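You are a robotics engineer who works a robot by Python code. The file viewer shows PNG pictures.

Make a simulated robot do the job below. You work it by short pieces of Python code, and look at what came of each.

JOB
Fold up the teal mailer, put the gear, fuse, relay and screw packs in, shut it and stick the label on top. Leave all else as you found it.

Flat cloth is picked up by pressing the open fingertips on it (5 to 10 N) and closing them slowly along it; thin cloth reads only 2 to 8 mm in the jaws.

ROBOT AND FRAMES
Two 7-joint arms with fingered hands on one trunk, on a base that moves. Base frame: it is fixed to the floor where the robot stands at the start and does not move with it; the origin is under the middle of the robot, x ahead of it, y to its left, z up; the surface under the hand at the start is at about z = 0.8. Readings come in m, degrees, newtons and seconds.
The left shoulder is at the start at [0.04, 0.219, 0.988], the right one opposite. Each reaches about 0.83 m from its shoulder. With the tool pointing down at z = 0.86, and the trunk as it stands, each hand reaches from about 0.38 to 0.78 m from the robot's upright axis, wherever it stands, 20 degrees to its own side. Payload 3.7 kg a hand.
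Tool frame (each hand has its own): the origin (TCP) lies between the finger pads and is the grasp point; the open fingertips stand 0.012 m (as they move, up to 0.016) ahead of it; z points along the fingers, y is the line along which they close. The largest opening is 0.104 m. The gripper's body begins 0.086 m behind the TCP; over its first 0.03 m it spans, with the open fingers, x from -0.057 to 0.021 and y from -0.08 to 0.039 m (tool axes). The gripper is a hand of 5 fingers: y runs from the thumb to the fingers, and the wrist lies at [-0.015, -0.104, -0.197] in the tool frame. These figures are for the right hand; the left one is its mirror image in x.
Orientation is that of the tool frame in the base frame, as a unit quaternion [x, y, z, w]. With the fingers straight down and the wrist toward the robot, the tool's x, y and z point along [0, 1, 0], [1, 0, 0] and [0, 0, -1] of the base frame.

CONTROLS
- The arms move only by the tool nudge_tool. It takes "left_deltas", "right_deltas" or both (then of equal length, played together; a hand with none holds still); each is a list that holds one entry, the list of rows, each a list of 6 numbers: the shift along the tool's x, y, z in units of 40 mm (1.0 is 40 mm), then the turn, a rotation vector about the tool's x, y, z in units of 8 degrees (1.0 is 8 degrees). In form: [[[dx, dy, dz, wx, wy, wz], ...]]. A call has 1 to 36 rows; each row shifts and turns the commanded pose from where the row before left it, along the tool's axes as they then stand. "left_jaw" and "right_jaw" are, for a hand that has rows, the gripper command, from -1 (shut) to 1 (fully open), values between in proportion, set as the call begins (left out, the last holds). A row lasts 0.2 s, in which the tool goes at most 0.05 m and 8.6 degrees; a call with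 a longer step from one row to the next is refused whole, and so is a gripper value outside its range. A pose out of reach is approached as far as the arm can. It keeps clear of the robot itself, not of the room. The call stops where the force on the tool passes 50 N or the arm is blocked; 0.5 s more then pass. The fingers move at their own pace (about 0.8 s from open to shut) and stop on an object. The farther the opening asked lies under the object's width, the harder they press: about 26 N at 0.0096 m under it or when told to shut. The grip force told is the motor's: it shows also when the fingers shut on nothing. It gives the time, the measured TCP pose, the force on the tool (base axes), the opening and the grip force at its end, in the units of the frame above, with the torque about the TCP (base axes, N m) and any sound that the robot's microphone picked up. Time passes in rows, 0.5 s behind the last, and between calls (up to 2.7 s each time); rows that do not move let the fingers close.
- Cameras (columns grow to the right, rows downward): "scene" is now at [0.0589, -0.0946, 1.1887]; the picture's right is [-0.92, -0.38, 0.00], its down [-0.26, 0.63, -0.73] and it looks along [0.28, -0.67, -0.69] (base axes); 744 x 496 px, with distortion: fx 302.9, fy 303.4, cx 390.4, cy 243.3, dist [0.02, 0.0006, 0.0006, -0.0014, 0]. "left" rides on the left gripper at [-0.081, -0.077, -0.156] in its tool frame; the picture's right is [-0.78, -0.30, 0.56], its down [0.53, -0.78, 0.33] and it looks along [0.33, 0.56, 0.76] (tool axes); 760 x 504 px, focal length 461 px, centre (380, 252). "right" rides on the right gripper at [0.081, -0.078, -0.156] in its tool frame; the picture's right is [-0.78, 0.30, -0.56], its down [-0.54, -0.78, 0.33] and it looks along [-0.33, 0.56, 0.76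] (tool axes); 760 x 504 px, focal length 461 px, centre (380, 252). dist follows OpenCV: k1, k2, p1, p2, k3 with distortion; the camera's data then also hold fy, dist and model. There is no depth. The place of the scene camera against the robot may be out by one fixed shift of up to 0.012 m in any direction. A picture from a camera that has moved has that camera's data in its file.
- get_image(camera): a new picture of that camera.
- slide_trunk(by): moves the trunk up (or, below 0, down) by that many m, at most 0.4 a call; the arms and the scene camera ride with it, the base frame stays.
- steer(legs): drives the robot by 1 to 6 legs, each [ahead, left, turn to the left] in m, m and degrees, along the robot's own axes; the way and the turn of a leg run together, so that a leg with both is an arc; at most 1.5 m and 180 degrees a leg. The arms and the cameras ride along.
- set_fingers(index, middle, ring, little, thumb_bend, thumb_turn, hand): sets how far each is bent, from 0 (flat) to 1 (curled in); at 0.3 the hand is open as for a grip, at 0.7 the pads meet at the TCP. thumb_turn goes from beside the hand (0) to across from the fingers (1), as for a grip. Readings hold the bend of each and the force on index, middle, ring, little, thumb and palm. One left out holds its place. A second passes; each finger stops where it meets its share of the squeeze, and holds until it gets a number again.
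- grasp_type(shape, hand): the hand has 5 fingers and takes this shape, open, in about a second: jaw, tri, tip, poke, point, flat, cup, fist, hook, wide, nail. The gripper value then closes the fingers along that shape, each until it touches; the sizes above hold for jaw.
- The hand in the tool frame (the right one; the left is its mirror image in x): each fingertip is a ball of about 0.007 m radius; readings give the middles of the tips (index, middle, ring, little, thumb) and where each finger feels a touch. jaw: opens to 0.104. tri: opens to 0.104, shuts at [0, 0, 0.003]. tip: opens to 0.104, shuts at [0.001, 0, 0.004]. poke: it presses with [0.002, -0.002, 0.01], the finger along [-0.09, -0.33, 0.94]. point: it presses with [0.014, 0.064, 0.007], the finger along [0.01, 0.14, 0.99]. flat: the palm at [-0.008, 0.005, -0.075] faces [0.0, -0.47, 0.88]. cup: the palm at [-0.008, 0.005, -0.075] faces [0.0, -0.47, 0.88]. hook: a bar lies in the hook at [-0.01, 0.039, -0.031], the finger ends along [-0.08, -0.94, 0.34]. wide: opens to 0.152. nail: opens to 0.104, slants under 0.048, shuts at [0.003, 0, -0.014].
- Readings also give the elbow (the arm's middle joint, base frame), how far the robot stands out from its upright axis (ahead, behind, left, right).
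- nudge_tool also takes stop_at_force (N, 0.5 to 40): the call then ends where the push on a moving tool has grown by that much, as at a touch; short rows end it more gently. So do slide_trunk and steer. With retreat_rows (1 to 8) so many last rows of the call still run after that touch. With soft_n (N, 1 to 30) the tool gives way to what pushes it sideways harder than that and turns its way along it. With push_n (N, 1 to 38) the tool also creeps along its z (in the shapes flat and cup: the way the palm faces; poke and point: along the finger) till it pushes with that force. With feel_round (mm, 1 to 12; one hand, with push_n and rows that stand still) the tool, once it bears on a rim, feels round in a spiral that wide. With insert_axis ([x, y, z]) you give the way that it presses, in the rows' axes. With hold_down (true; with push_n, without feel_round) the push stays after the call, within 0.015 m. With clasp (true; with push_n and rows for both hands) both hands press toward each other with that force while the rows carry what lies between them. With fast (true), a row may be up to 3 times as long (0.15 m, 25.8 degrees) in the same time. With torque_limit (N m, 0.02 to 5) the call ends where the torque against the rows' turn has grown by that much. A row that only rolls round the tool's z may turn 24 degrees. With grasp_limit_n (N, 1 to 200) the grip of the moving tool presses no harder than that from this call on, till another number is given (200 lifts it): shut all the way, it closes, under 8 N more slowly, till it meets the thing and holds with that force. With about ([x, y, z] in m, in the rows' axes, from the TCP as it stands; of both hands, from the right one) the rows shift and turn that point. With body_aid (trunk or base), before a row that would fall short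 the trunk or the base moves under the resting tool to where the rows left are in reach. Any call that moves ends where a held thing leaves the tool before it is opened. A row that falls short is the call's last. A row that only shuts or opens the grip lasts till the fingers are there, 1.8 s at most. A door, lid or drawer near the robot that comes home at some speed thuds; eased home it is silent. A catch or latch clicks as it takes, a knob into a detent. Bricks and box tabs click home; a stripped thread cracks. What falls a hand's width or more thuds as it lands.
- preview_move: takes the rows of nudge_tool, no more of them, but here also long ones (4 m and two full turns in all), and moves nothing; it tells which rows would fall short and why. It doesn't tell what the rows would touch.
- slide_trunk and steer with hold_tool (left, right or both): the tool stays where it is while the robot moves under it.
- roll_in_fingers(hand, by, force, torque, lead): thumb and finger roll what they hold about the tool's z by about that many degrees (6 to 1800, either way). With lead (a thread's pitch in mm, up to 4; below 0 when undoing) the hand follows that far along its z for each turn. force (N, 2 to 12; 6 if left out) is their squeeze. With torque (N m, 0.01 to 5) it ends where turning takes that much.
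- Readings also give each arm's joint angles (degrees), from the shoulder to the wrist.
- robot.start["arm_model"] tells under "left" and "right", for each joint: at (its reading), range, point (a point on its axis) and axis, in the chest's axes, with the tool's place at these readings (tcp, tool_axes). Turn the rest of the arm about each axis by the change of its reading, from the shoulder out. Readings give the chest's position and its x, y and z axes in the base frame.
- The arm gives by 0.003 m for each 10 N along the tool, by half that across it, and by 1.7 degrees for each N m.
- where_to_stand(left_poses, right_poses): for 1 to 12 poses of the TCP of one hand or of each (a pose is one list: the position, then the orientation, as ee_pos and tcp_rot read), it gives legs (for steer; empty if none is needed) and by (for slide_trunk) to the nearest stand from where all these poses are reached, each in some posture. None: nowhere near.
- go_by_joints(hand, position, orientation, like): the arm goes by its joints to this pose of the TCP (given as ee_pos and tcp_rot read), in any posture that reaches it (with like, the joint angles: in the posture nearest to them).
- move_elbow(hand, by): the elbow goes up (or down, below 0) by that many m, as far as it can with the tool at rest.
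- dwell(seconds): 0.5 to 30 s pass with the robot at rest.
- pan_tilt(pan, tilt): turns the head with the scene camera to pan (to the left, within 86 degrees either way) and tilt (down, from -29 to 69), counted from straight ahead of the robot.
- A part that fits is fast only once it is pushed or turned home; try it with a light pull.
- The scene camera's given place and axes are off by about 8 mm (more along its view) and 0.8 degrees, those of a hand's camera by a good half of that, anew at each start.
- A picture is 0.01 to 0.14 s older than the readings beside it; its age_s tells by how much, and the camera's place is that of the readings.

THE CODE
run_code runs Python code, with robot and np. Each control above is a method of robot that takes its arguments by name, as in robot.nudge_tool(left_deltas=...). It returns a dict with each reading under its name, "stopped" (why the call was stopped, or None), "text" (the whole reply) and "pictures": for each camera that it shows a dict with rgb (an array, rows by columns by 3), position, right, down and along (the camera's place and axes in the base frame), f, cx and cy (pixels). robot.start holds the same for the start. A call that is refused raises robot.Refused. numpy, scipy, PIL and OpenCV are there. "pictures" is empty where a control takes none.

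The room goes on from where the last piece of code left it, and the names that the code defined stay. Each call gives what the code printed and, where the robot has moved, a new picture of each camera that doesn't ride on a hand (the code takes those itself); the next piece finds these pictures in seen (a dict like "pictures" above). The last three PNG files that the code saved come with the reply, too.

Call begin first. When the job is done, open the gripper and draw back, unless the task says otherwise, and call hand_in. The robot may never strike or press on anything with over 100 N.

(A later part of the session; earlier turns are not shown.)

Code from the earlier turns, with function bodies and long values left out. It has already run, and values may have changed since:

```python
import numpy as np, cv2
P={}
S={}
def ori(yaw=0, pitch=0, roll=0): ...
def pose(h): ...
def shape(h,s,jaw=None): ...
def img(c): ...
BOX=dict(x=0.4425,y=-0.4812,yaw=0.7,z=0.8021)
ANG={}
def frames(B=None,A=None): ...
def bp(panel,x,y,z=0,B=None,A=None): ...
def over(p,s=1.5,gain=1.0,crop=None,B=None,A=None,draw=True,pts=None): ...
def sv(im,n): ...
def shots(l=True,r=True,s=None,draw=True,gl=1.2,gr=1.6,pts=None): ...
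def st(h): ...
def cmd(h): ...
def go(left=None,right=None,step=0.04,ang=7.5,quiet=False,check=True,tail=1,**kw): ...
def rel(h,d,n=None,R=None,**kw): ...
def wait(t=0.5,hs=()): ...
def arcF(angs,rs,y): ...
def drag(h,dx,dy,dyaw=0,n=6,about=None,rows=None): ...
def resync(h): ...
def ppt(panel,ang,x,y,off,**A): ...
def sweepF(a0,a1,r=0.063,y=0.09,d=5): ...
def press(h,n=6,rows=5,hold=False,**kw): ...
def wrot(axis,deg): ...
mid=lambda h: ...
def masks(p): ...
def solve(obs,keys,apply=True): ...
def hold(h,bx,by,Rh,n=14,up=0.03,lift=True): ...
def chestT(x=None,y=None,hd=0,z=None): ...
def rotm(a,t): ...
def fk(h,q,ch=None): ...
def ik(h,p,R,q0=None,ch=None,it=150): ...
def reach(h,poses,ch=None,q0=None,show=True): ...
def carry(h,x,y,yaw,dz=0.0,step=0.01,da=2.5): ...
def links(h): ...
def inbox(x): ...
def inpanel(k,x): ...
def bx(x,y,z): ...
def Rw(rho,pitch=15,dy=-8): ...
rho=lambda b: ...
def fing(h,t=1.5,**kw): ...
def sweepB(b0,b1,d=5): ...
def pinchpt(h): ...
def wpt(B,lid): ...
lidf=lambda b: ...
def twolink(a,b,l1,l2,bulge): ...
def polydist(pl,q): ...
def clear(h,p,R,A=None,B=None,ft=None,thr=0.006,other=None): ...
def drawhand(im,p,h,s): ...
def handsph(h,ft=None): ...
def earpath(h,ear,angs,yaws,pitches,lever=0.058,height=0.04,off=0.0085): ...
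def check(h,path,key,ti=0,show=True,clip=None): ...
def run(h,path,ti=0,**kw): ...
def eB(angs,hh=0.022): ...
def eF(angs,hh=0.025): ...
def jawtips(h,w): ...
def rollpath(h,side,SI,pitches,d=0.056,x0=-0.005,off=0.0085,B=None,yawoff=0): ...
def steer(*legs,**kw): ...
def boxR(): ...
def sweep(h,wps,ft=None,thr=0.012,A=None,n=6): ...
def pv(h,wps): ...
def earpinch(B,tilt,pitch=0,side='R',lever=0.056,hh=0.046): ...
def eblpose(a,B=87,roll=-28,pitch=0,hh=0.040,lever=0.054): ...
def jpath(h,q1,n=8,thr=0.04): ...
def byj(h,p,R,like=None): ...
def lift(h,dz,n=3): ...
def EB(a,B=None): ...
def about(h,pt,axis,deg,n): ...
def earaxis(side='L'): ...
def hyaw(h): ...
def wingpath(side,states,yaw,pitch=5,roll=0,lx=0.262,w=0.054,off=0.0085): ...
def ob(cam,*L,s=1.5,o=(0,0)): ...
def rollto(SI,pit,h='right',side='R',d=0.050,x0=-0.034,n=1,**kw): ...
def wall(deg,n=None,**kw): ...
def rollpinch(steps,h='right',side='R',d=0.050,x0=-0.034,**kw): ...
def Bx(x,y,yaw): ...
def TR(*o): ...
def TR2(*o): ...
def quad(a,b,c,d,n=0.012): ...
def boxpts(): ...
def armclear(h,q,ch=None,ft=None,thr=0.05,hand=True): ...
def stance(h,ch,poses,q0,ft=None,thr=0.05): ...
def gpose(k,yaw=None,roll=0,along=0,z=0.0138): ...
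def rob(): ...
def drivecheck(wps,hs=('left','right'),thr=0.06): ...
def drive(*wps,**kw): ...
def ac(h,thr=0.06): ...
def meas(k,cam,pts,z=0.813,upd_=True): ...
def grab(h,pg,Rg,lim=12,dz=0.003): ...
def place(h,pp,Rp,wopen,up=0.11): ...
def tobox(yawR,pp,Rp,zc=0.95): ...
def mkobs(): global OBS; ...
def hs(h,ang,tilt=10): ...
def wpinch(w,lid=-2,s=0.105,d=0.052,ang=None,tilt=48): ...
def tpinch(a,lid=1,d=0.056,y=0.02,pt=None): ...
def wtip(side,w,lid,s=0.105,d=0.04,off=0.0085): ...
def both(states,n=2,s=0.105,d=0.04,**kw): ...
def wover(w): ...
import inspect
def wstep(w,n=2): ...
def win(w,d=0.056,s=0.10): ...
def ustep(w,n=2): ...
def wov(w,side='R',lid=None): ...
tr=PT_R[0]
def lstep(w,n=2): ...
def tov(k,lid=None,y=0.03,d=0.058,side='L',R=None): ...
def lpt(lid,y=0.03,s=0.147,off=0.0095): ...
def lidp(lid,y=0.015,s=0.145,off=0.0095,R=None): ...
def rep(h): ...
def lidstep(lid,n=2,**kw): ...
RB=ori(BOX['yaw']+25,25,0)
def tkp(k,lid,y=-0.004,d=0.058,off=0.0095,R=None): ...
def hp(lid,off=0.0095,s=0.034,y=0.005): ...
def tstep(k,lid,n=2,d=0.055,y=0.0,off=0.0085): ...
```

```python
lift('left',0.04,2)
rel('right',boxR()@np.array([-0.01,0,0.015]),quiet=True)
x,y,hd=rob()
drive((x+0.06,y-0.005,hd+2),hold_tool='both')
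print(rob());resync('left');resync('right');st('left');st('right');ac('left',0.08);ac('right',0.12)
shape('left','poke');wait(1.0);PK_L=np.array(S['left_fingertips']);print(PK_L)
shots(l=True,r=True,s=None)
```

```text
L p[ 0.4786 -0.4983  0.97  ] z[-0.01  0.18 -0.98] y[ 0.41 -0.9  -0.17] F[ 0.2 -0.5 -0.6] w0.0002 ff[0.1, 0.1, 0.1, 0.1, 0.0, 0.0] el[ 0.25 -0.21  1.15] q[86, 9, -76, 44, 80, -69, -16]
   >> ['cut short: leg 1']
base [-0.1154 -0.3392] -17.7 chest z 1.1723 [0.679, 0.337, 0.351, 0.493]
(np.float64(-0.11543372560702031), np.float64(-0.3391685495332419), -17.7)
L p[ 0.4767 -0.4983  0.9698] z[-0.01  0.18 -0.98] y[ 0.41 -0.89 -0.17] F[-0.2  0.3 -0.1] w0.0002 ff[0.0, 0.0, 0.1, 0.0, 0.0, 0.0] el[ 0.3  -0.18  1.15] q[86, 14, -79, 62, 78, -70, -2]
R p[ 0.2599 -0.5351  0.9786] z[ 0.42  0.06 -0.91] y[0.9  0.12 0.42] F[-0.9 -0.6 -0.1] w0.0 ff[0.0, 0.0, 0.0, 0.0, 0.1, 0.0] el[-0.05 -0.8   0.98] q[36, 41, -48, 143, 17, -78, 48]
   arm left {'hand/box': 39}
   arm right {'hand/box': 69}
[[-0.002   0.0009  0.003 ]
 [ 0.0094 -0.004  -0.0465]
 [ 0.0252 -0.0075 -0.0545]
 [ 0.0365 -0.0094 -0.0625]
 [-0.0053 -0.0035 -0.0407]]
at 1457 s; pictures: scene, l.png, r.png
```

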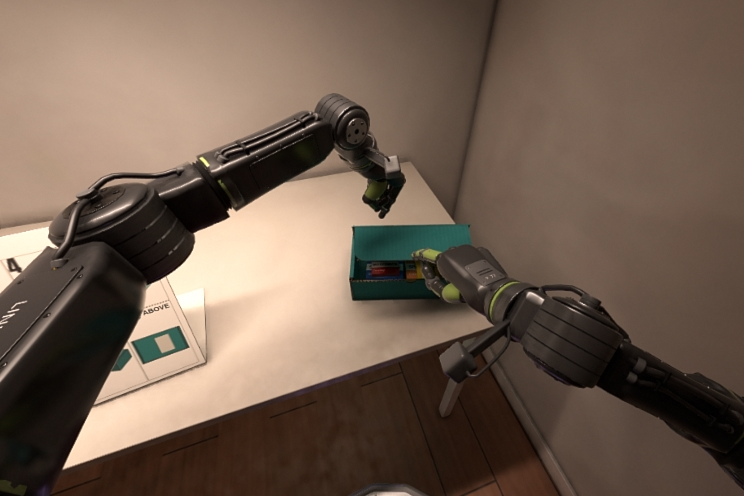

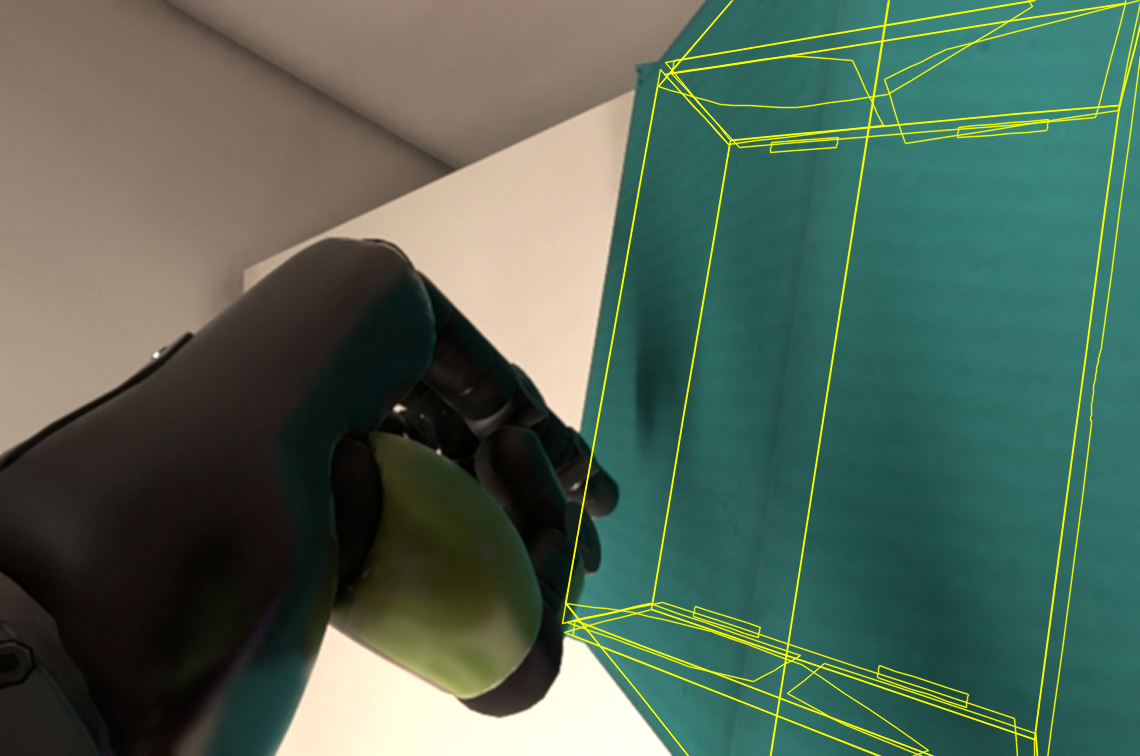

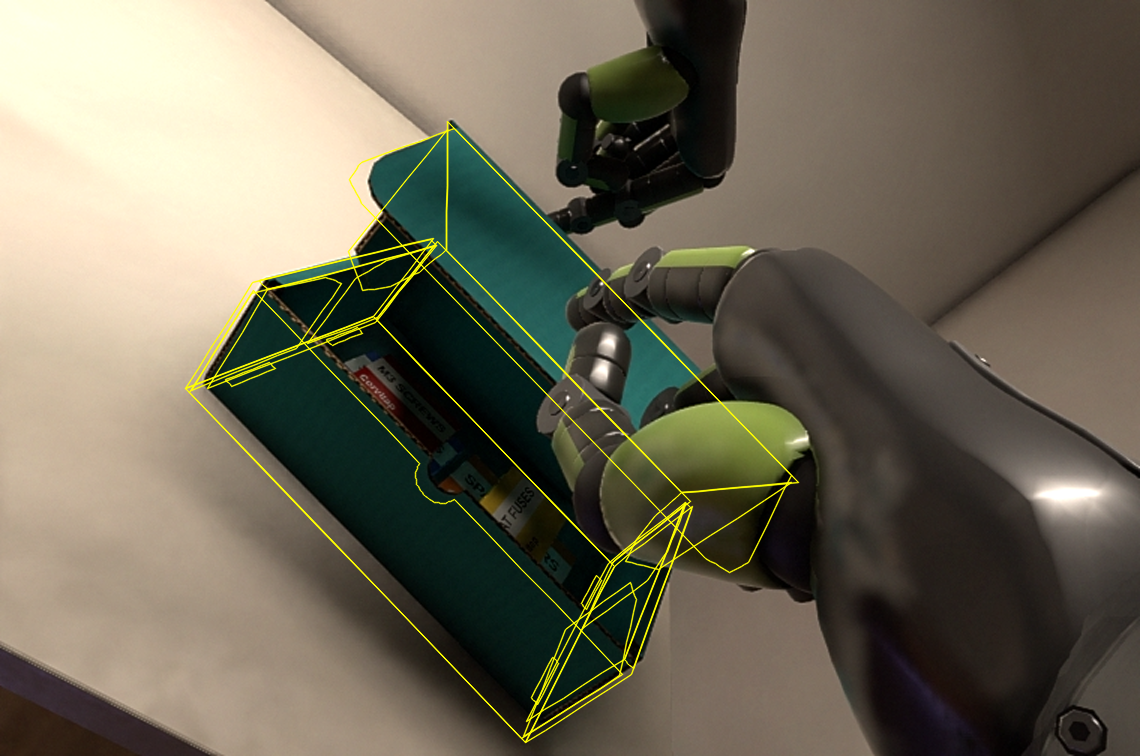

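```python
solve(ob('r',(271,290,'F',-0.159,0.122),(204,381,'base',-0.082,0.125),(432,459,'F',-0.159,0.0115),(450,123,'lid',0.32,0.1135),(371,172,'tuck',0.389,0.104),(356,251,'wL',0.288,0.1825))+ob('l',(641,67,'B',0.161,-0.122)),['x','y','yaw','F','lid','tuck'])
mkobs();q0=S['left_joint angles'];ch=chestT();tk=PK_L[0]
res=[]
for z in (0.06,0.068):
 for yw in (-10,-20,-30,-40,-50,-60):
  for pt in (-15,-5,5,15):
    for rl in (-20,-10,0,10):
        R=ori(BOX['yaw']+yw,pt,rl);p=bx(0.0935,0.0,z)-R@tk
        c0=clear('left',p,R,ft=PK_L,thr=0.05)
        c={k:v for k,v in c0.items() if k not in('f0/B','f0/lid','f0/base')}
        k=min(c,key=c.get);q,e,pts=ik('left',p,R,q0,ch)
        if e<0.002 and c0['f0/lid']>=0: res.append((c[k],k,z,yw,pt,rl,c0['f0/B'],round(float(np.linalg.norm(pts[5]-pts[1])),3),np.round(q).astype(int).tolist()))
for r in sorted(res,key=lambda r:-r[0])[:14]: print(r)
sv(over(P['l'],gain=1.2),'l.png');sv(over(P['r'],gain=1.6),'r.png')
```

```text
{'x': 0.4427, 'y': -0.5526, 'yaw': -16.0, 'F': 88.7, 'lid': 50.9, 'tuck': 52.8} res [-1.2 -1.3 -0.9  1.9 -0.3 -1.7  3.6  2.5 -2.2 -1.1  2.   1.6  0.2  1.5]
(6, 'thenar/lid', 0.068, -10, -5, -10, 2, 0.608, [78, -9, -78, 19, 70, -50, 24])
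(5, 'thenar/lid', 0.068, -10, -5, -20, 2, 0.605, [76, -4, -73, 24, 77, -47, 20])
(4, 'th/lid', 0.068, -50, 5, 0, 2, 0.609, [76, -7, -69, 16, 88, -47, -37])
(3, 'thenar/lid', 0.068, -40, 5, -10, 2, 0.611, [76, -8, -65, 11, 90, -47, -29])
(2, 'th/lid', 0.068, -60, 5, 10, 2, 0.602, [75, -3, -72, 27, 85, -45, -42])
(0, 'thenar/lid', 0.06, -10, -5, -10, 2, 0.609, [78, -10, -78, 16, 71, -49, 22])
(-1, 'thenar/lid', 0.06, -10, -5, -20, 2, 0.607, [75, -5, -73, 21, 77, -46, 18])
(-1, 'thenar/lid', 0.068, -30, 5, -20, 2, 0.606, [73, -2, -66, 22, 88, -44, -11])
(-1, 'thenar/lid', 0.068, -40, 5, 0, 2, 0.597, [75, -1, -76, 32, 76, -43, -9])
(-2, 'th/lid', 0.06, -50, 5, 0, 2, 0.611, [76, -9, -67, 12, 89, -46, -41])
(-2, 'thenar/lid', 0.068, -30, 5, -10, 2, 0.596, [74, 0, -74, 33, 76, -42, 3])
(-3, 'thenar/lid', 0.06, -40, 5, -10, 2, 0.611, [76, -10, -64, 8, 91, -46, -32])
(-3, 'thenar/lid', 0.068, -50, 5, 10, 2, 0.592, [75, 0, -78, 36, 73, -42, -18])
(-3, 'thenar/lid', 0.068, -60, 15, 0, 2, 0.609, [72, -3, -60, 18, 99, -47, -60])
at 1457 s; pictures: l.png, r.png
```

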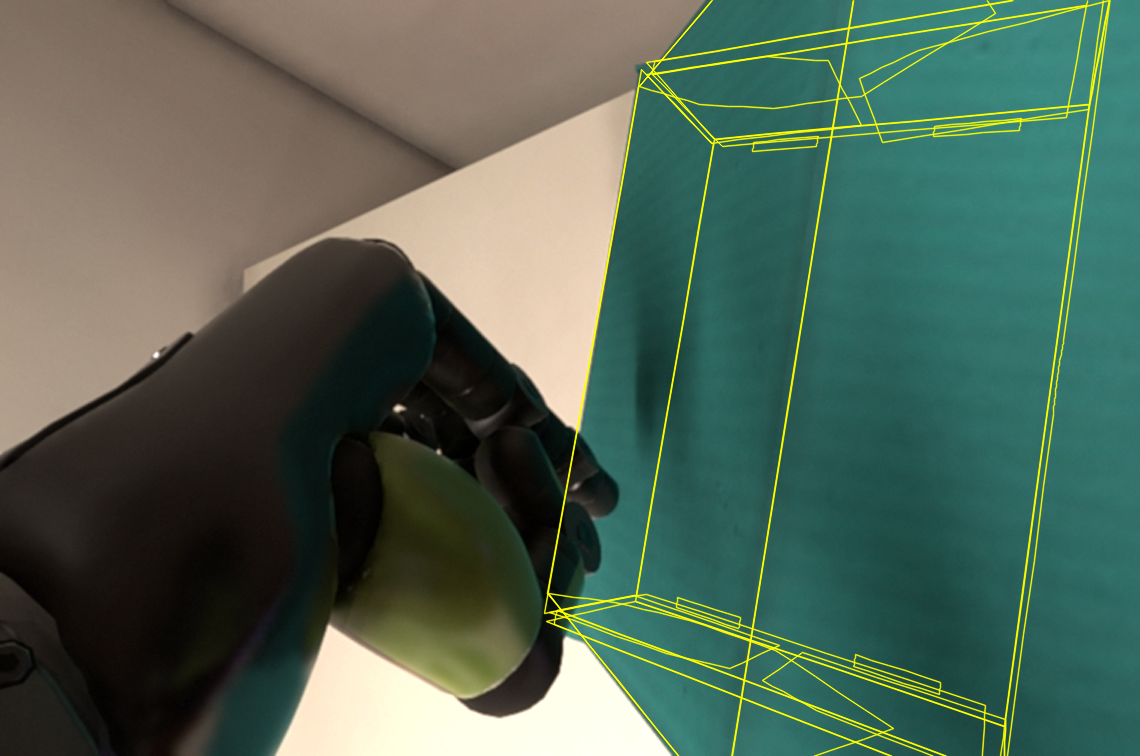

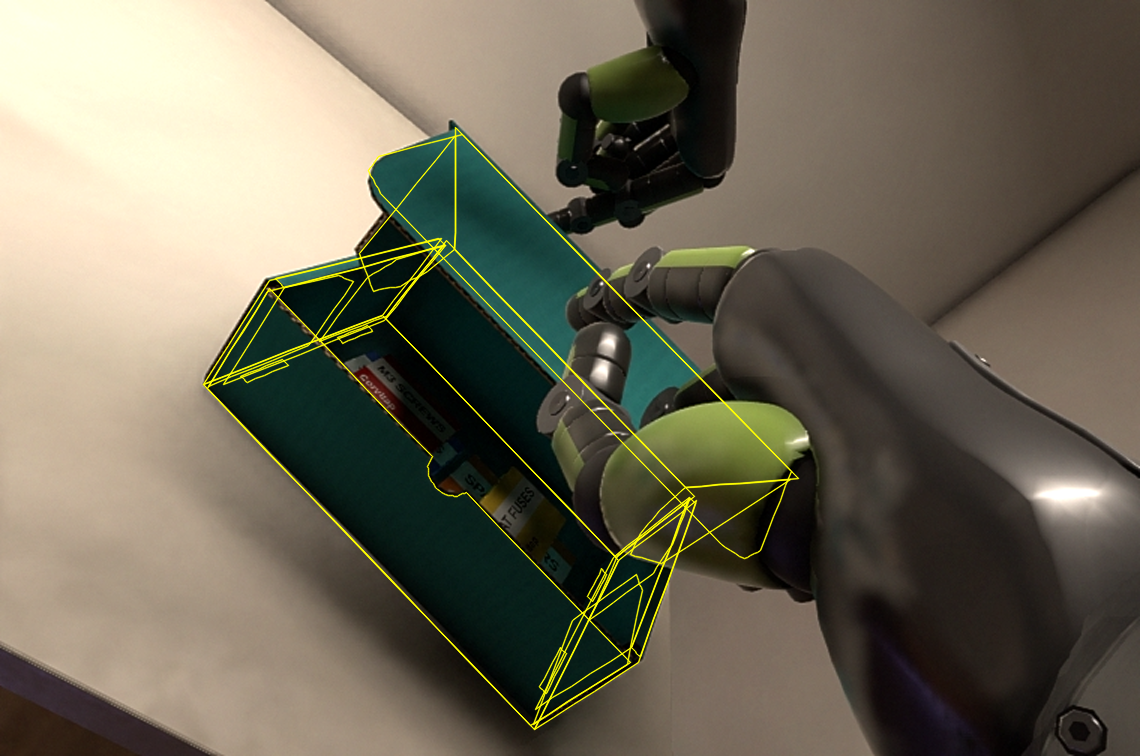

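```python
RK=ori(BOX['yaw']-14,-1,-10)
def bs(x,z=0.072,y=0.0): return bx(x,y,z)-RK@tk,RK
wpl=[bs(0.098,0.14),bs(0.103,0.10),bs(0.103)+(3,)]
print(sweep('left',wpl,thr=0.015),pv('left',wpl))
go(left=wpl);rep('left')
for x in (0.098,0.094,0.091,0.088):
    go(left=[bs(x)+(1,)],quiet=True,tail=2);print(x,end='');rep('left')
    if max(S['left_finger forces'])>0.35: break
shots(l=True,r=True,s=None)
```

```text
{'f0/B': (11, 2), 'f0/lid': (11, 2), 'thenar/lid': (11, 2), 'th/lid': (14, 2)} every row is in reach
L p[ 0.5423 -0.5774  0.8773] err[0.1 1.  0.6] z[-0.1  -0.14 -0.98] y[ 0.86 -0.5  -0.02] F[-0.1 -0.  -0.3] w0.0002 ff[0.0, 0.0, 0.0, 0.1, 0.0, 0.0] el[ 0.27 -0.28  1.11] q[77, -6, -78, 23, 70, -47, 21]
   l tip [0.1028 0.001  0.0726] F [-0.1 -0.1 -0.3] [0.0, 0.0, 0.0, 0.1, 0.0, 0.0] []
0.098   l tip [0.098  0.0009 0.0722] F [-0.4  0.3  0.1] [0.1, 0.1, 0.0, 0.0, 0.0, 0.1] []
0.094   l tip [0.094  0.0003 0.0721] F [1.  0.  0.2] [0.0, 0.0, 0.1, 0.1, 0.0, 0.0] []
0.091   l tip [0.092  0.0004 0.0725] F [-0.1  0.7  0.2] [0.0, 0.0, 0.1, 0.1, 0.0, 0.1] []
0.088   l tip [ 0.0893 -0.0002  0.0706] F [0.4 0.5 0.7] [1.0, 0.0, 0.0, 0.0, 0.0, 0.1] [(0, array([ 0.0836, -0.0013,  0.0714]))]
at 1464 s; pictures: scene, l.png, r.png
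```

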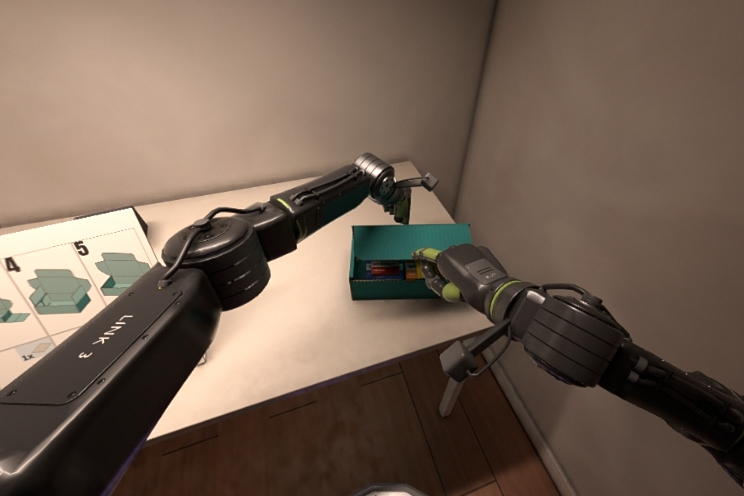

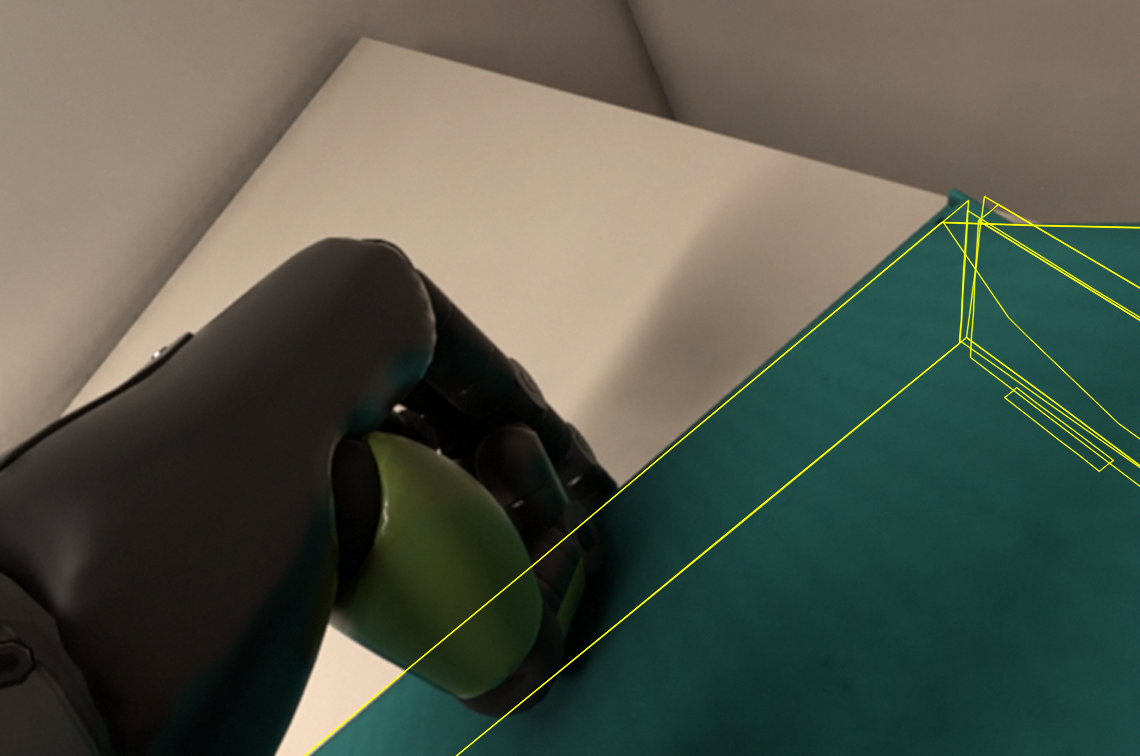

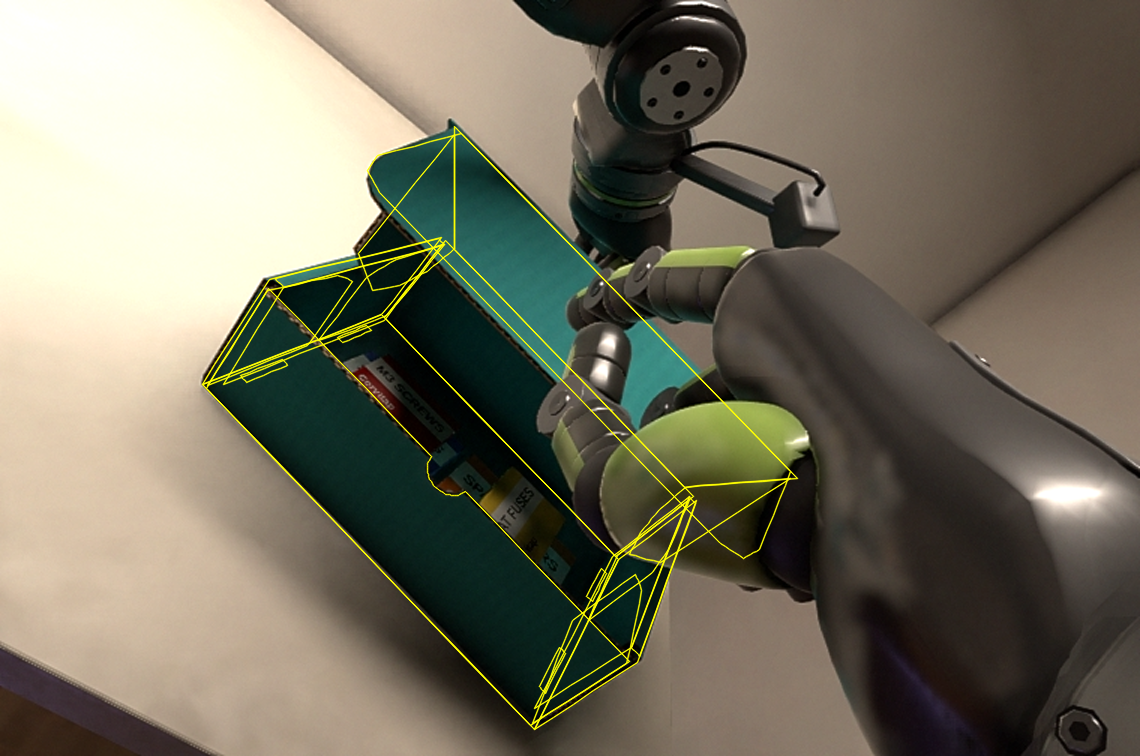

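```python
RB=ori(BOX['yaw']+27,18,0);resync('right')
wpr=[tkp(53,51,y=0,d=0.061,off=0.022),tkp(53,51,y=0,d=0.061,off=0.011)+(2,)]
print(sweep('right',wpr,thr=0.012),pv('right',wpr+[tkp(k,l,y=0,d=0.061) for k,l in ((66,60),(85,62),(104,59),(103,67))]))
go(right=wpr);rep('right')
for k,l in ((58,55),(66,59),(75,61),(84,61)): tstep(k,l,d=0.061)
shots(l=False,r=True,s=(300,520,170,330))
```

```text
{'f0/tuck': (3, 1)} every row is in reach
R p[ 0.291  -0.5483  0.9635] err[-0.6  1.4  0.7] z[ 0.3   0.06 -0.95] y[0.93 0.18 0.31] F[ 0.7 -0.3 -0.3] w0.0 ff[0.1, 0.0, 0.0, 0.1, 0.0, 0.0] el[-0.03 -0.8   0.99] q[42, 41, -47, 133, 30, -75, 40]
   r tip [-0.0993  0.0019  0.1811] F [ 0.7 -0.1 -0.3] [0.1, 0.0, 0.0, 0.1, 0.0, 0.0] []
58 55 want [-0.1036  0.      0.1591] None
   r tip [-0.1073  0.0004  0.1611] F [ 0.4 -0.6  0.3] [0.4, 0.0, 0.0, 0.1, 0.1, 0.1] [(0, array([-0.1043,  0.0005,  0.154 ]))]
   l tip [0.0862 0.0001 0.0709] F [ 0.7  0.2 -1.2] [1.3, 0.0, 0.0, 0.0, 0.0, 0.0] [(0, array([ 0.0797, -0.0001,  0.0721]))]
66 59 want [-0.1056  0.      0.1378] None
   r tip [-0.1088  0.0009  0.1378] F [-1.6 -0.6  0.5] [1.1, 0.0, 0.0, 0.0, 0.1, 0.0] [(0, array([-0.1002,  0.0011,  0.135 ]))]
   l tip [ 0.0865 -0.      0.0716] F [-0.   0.2 -0.4] [0.8, 0.0, 0.1, 0.0, 0.0, 0.0] [(0, array([ 0.0791, -0.0009,  0.0711]))]
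75 61 want [-0.1024 -0.      0.123 ] None
   r tip [-0.1052  0.0005  0.124 ] F [-1.2 -0.2  1. ] [1.7, 0.1, 0.1, 0.1, 0.1, 0.1] [(0, array([-0.0962,  0.0019,  0.121 ]))]
   l tip [0.0873 0.0009 0.0718] F [ 2.6 -0.  -0.8] [2.0, 0.0, 0.1, 0.0, 0.0, 0.0] [(0, array([0.0808, 0.0013, 0.0723]))]
84 61 want [-0.096  -0.      0.1157] None
   r tip [-0.0989  0.0004  0.1169] F [-3.4  0.5  1.9] [3.3, 0.1, 0.1, 0.0, 0.0, 0.0] [(0, array([-0.0913,  0.0019,  0.1128]))]
   l tip [0.0834 0.0007 0.0737] F [ 4.8 -0.3 -1.4] [4.1, 0.0, 0.1, 0.0, 0.0, 0.0] [(0, array([0.0789, 0.0008, 0.0728]))]
at 1471 s; pictures: scene, r.png, s.png
```

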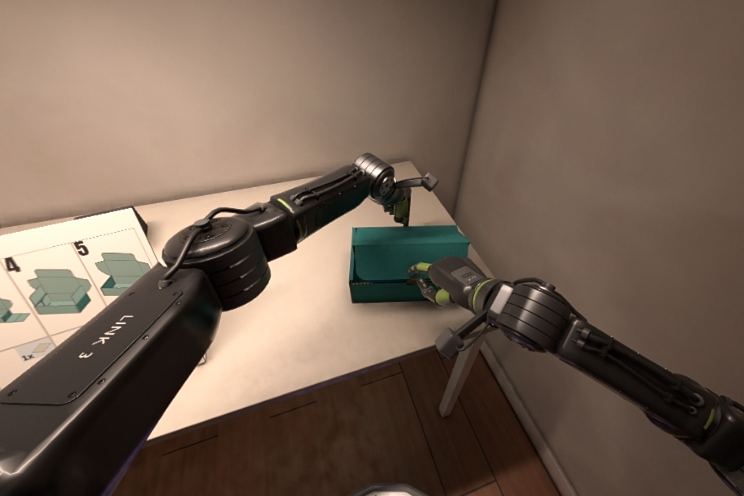

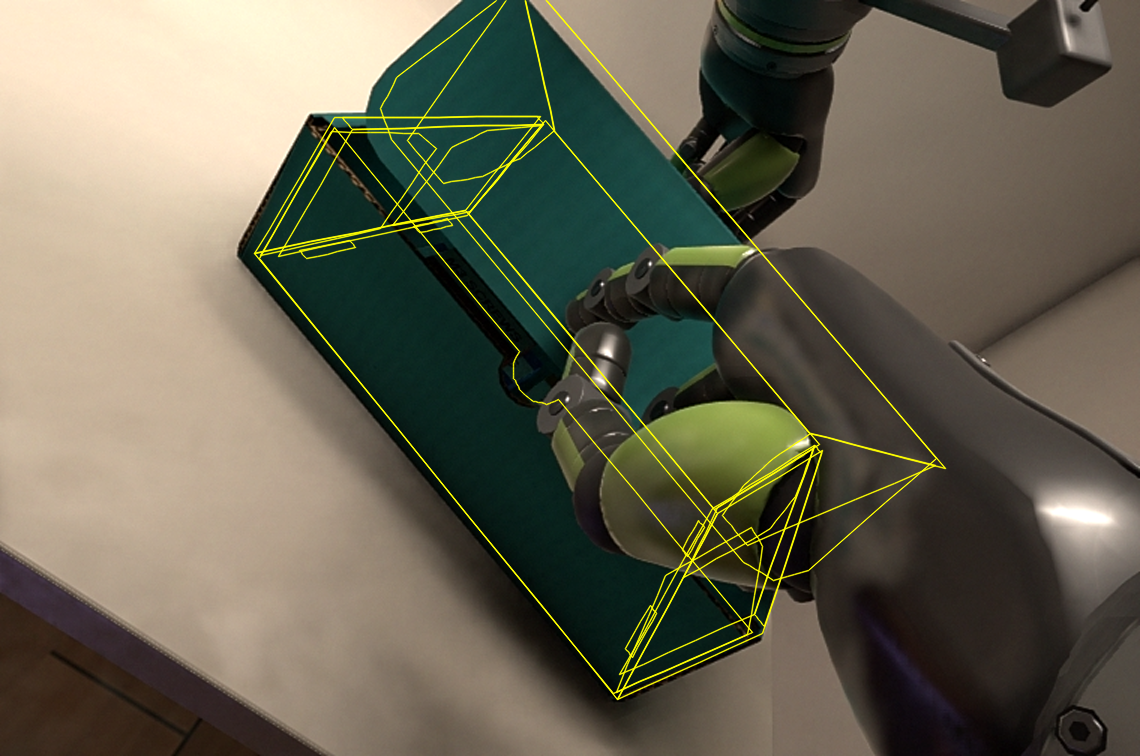

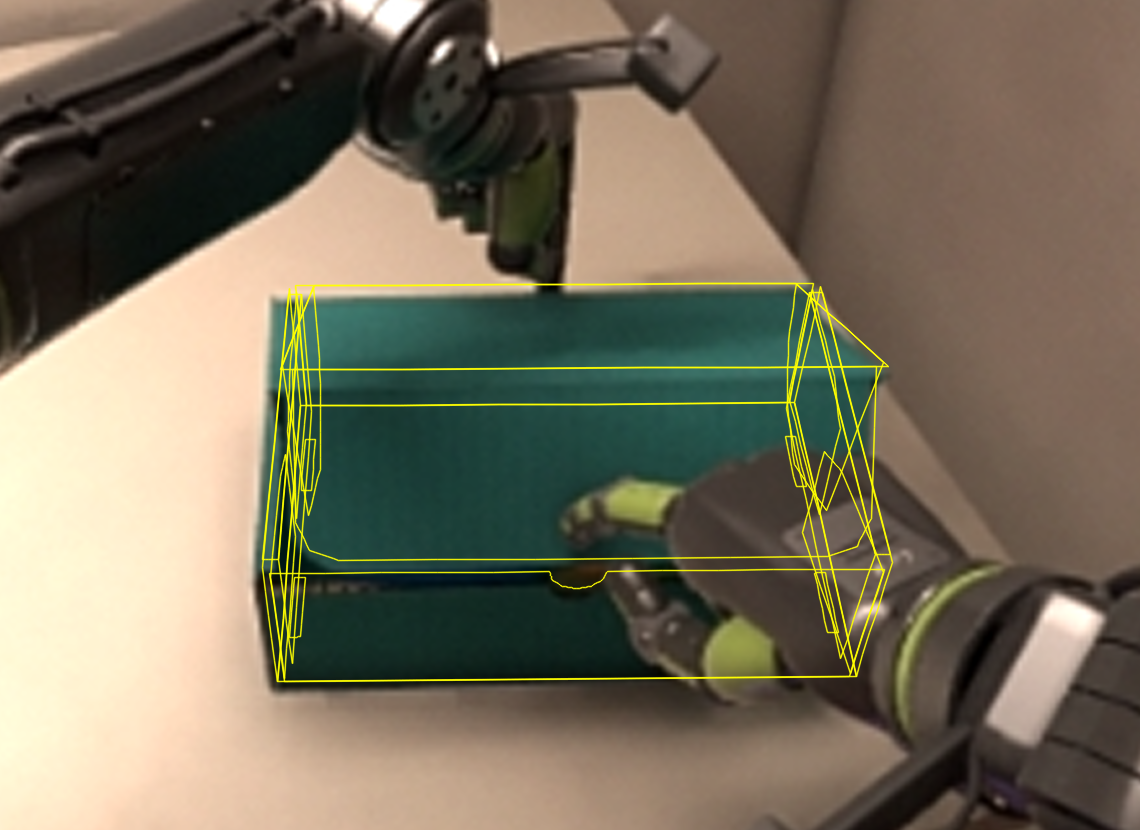

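```python
solve(ob('r',(315,123,'F',-0.159,0.122),(240,252,'base',-0.082,0.125),(503,358,'F',-0.159,0.0115),(617,696,'base',-0.082,-0.125),(371,92,'tuck',0.378,0.109),(365,135,'tuck',0.393,0.093))+ob('s',(272,388,'lid',0.32,0.1135),(886,375,'lid',0.32,-0.1135),s=1140/220,o=(300,170)),['x','y','yaw','F','lid','tuck'])
def ontuck():
    tip=pose('right')[0]+pose('right')[1]@np.array(S['right_fingertips'][0])
    print('on tuck',np.round((np.linalg.inv(frames()['tuck'])@np.r_[tip,1])[:3]-[0.32,0,0],4),'tuck tip',np.round(inbox(bp('tuck',0.393,0)),4),'wall top',np.round(inbox(bp('F',-0.159,0.02)),4))
ontuck();rep('left');rep('right')
sv(over(P['r'],gain=2.4,s=3,crop=(140,520,0,300)),'r.png')
```

```text
{'x': 0.4409, 'y': -0.549, 'yaw': -15.0, 'F': 85.1, 'lid': 63.0, 'tuck': 79.6} res [-2.   1.7  2.1  0.2  1.8 -2.1 -1.4  0.4 -0.2 -6.8  0.5  6.4  0.4  0.9
 -0.8  1.2]
on tuck [ 0.0549 -0.0008 -0.0078] tuck tip [-0.1015 -0.      0.0979] wall top [-0.0886  0.02    0.0767]
   l tip [ 0.0861 -0.0038  0.0737] F [ 4.8 -0.4 -1.4] [4.1, 0.0, 0.1, 0.0, 0.0, 0.0] [(0, array([ 0.0815, -0.0036,  0.0728]))]
   r tip [-0.0962 -0.0008  0.1169] F [-3.4  0.5  1.9] [3.3, 0.1, 0.1, 0.0, 0.0, 0.0] [(0, array([-0.0886,  0.0006,  0.1128]))]
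at 1471 s; pictures: r.png
```

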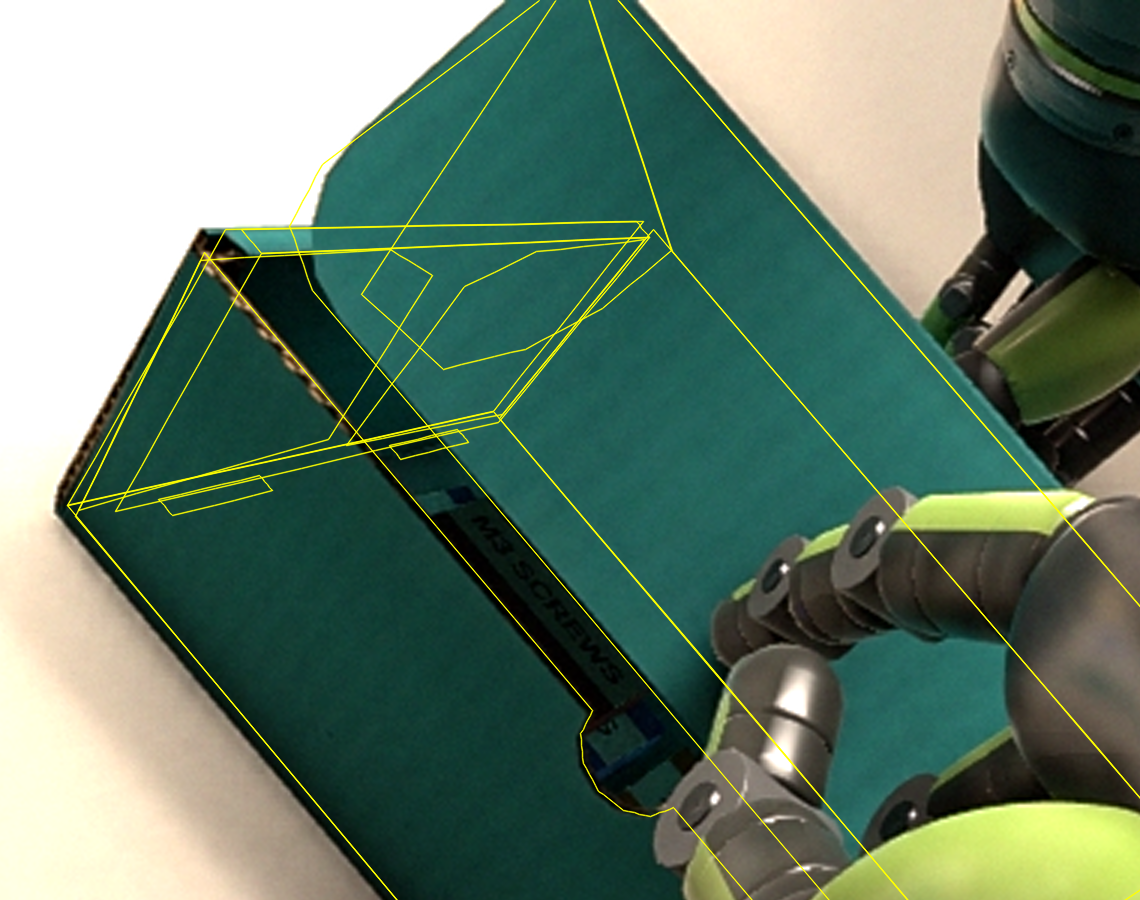

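```python
def rmove(dx,dz,dy=0,n=2):
    r=rel('right',boxR()@np.array([dx,dy,dz]),n,quiet=True);print((dx,dz),r['stopped']);rep('right');rep('left')
rmove(0.006,-0.004);rmove(0.006,-0.004);rmove(0.005,-0.004)
ANG['tuck']=99;ANG['lid']=62
shots(l=False,r=False,s=(300,520,170,330));P['r']=img('right')
sv(over(P['r'],gain=2.4,s=3,crop=(140,520,0,300),draw=False),'r.png');ontuck()
```

```text
(0.006, -0.004) None
   r tip [-0.0887  0.0006  0.1134] F [-2.2  0.3  0.8] [2.8, 0.1, 0.0, 0.1, 0.0, 0.1] [(0, array([-0.0803,  0.0009,  0.111 ]))]
   l tip [ 0.0856 -0.0027  0.074 ] F [1.2 0.8 0.3] [1.4, 0.0, 0.0, 0.0, 0.0, 0.1] [(0, array([ 0.0788, -0.0034,  0.0744]))]
(0.006, -0.004) None
   r tip [-0.0859 -0.0003  0.1089] F [-3.3 -0.4  1.1] [3.4, 0.0, 0.0, 0.1, 0.0, 0.0] [(0, array([-0.0779, -0.0011,  0.1063]))]
   l tip [ 0.0869 -0.0043  0.0745] F [3.2 1.1 1.4] [3.2, 0.0, 0.0, 0.0, 0.1, 0.1] [(0, array([ 0.0818, -0.003 ,  0.0731]))]
(0.005, -0.004) None
   r tip [-0.0807 -0.0011  0.1058] F [-3.6 -0.9  1.2] [3.4, 0.0, 0.0, 0.0, 0.0, 0.0] [(0, array([-0.0721,  0.0003,  0.1031]))]
   l tip [ 0.0871 -0.004   0.0722] F [1.9 0.1 1.2] [1.4, 0.0, 0.0, 0.0, 0.0, 0.0] [(0, array([ 0.0815, -0.0035,  0.0736]))]
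on tuck [ 0.0574 -0.0011 -0.0066] tuck tip [-0.0799 -0.      0.0889] wall top [-0.0886  0.02    0.0767]
at 1474 s; pictures: scene, s.png, r.png
```

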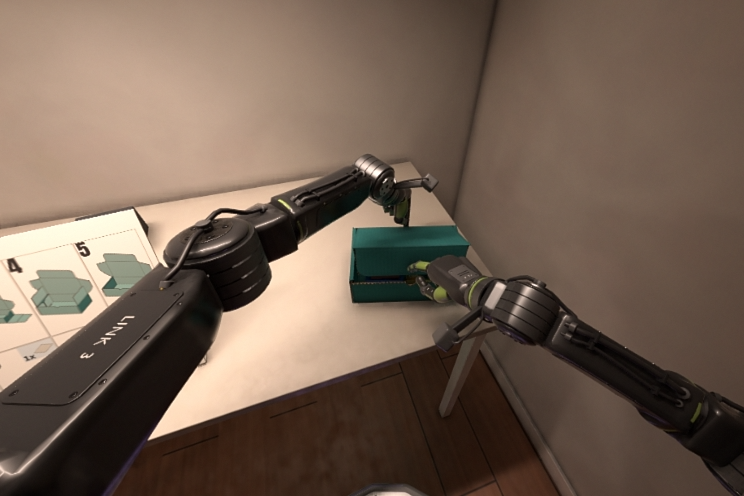

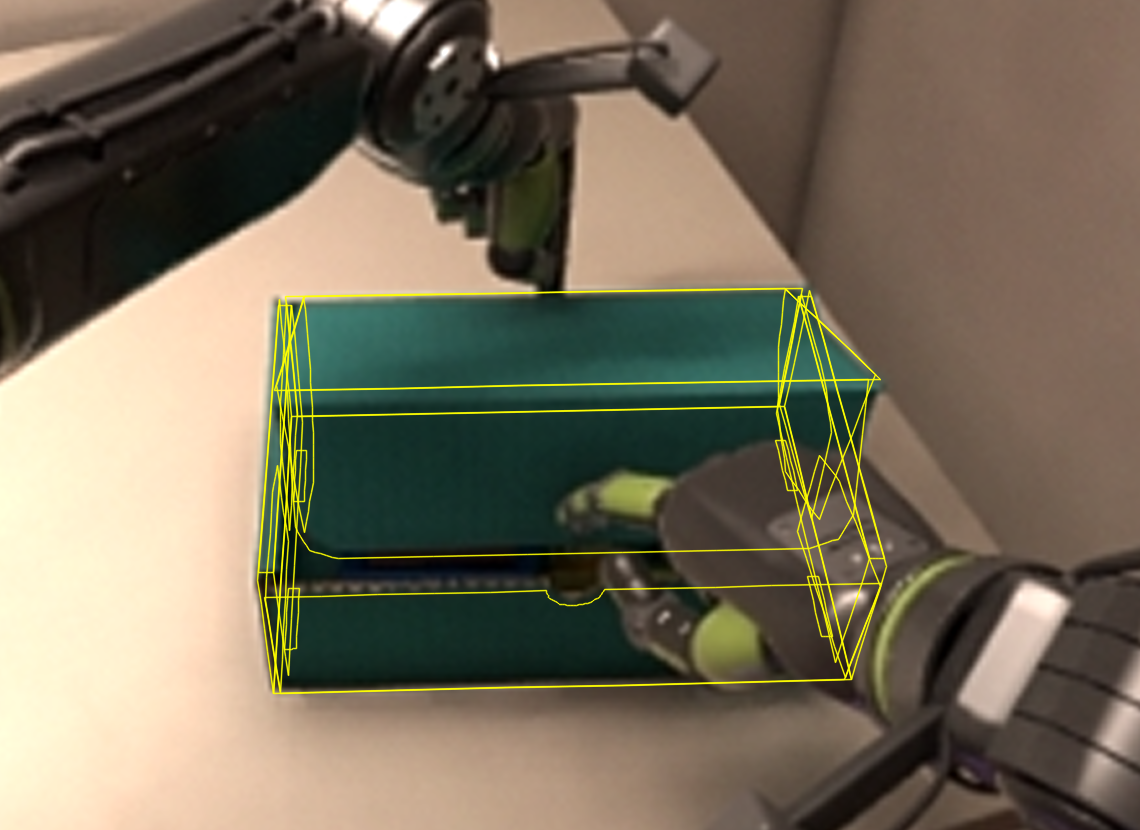

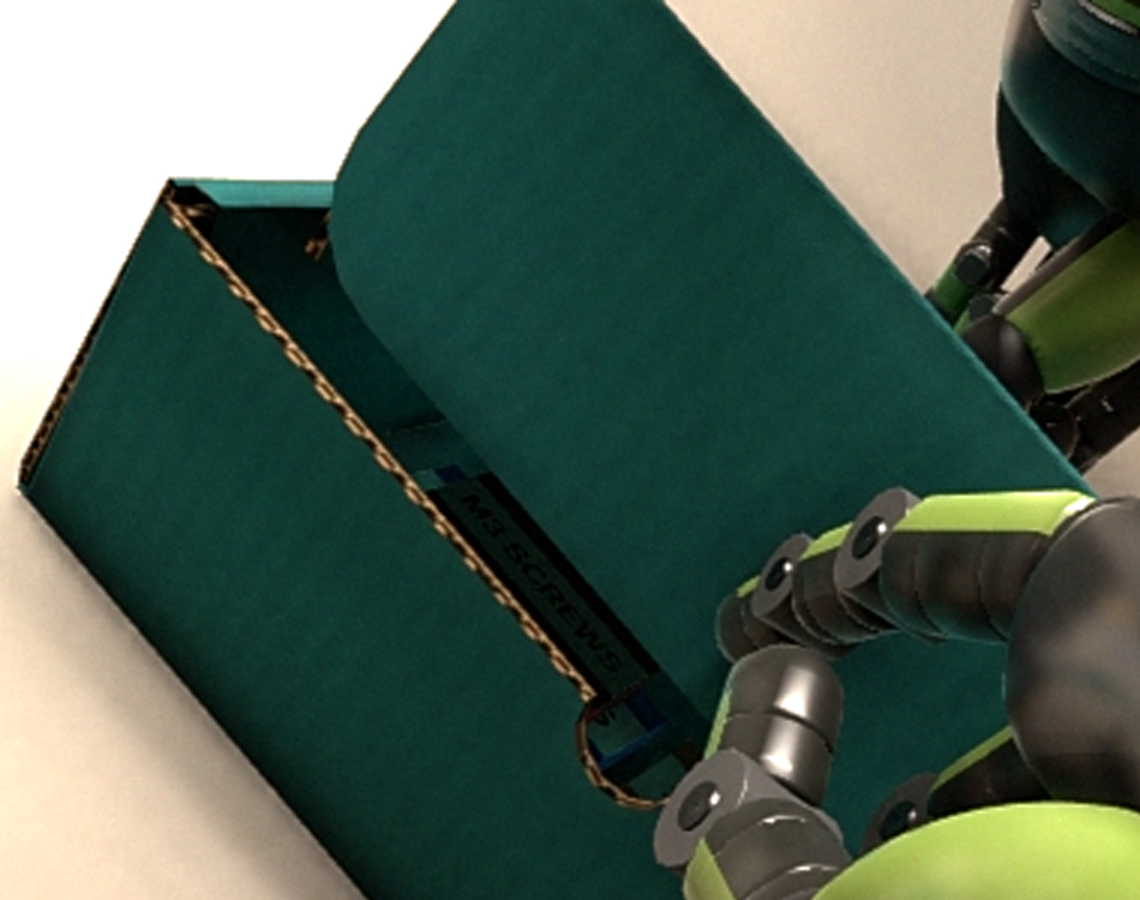

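```python
rmove(-0.001,-0.006);rmove(-0.001,-0.006)
ANG['tuck']=99;ANG['lid']=67
shots(l=False,r=False,s=(300,520,170,330));P['r']=img('right')
sv(over(P['r'],gain=2.4,s=3,crop=(140,520,0,300),draw=False),'r.png');ontuck()
```

```text
(-0.001, -0.006) None
   r tip [-0.0804 -0.0002  0.0992] F [-2.1 -0.4  1.4] [2.5, 0.0, 0.1, 0.0, 0.0, 0.0] [(0, array([-0.0719,  0.0002,  0.0981]))]
   l tip [ 0.0894 -0.0042  0.0704] F [1.5 0.3 0.9] [0.7, 0.0, 0.1, 0.0, 0.0, 0.1] [(0, array([ 0.083 , -0.0041,  0.0717]))]
(-0.001, -0.006) None
   r tip [-0.0795 -0.0004  0.0914] F [-1.2  0.9  1.1] [1.9, 0.0, 0.1, 0.0, 0.1, 0.1] [(0, array([-0.0715,  0.0007,  0.0896]))]
   l tip [ 0.0926 -0.004   0.0706] F [ 1.6 -0.6  0.3] [2.5, 0.0, 0.0, 0.1, 0.0, 0.0] [(0, array([ 0.0854, -0.0052,  0.0713]))]
on tuck [ 0.0566 -0.0004 -0.0039] tuck tip [-0.0801 -0.      0.0746] wall top [-0.0886  0.02    0.0767]
at 1476 s; pictures: scene, s.png, r.png
```

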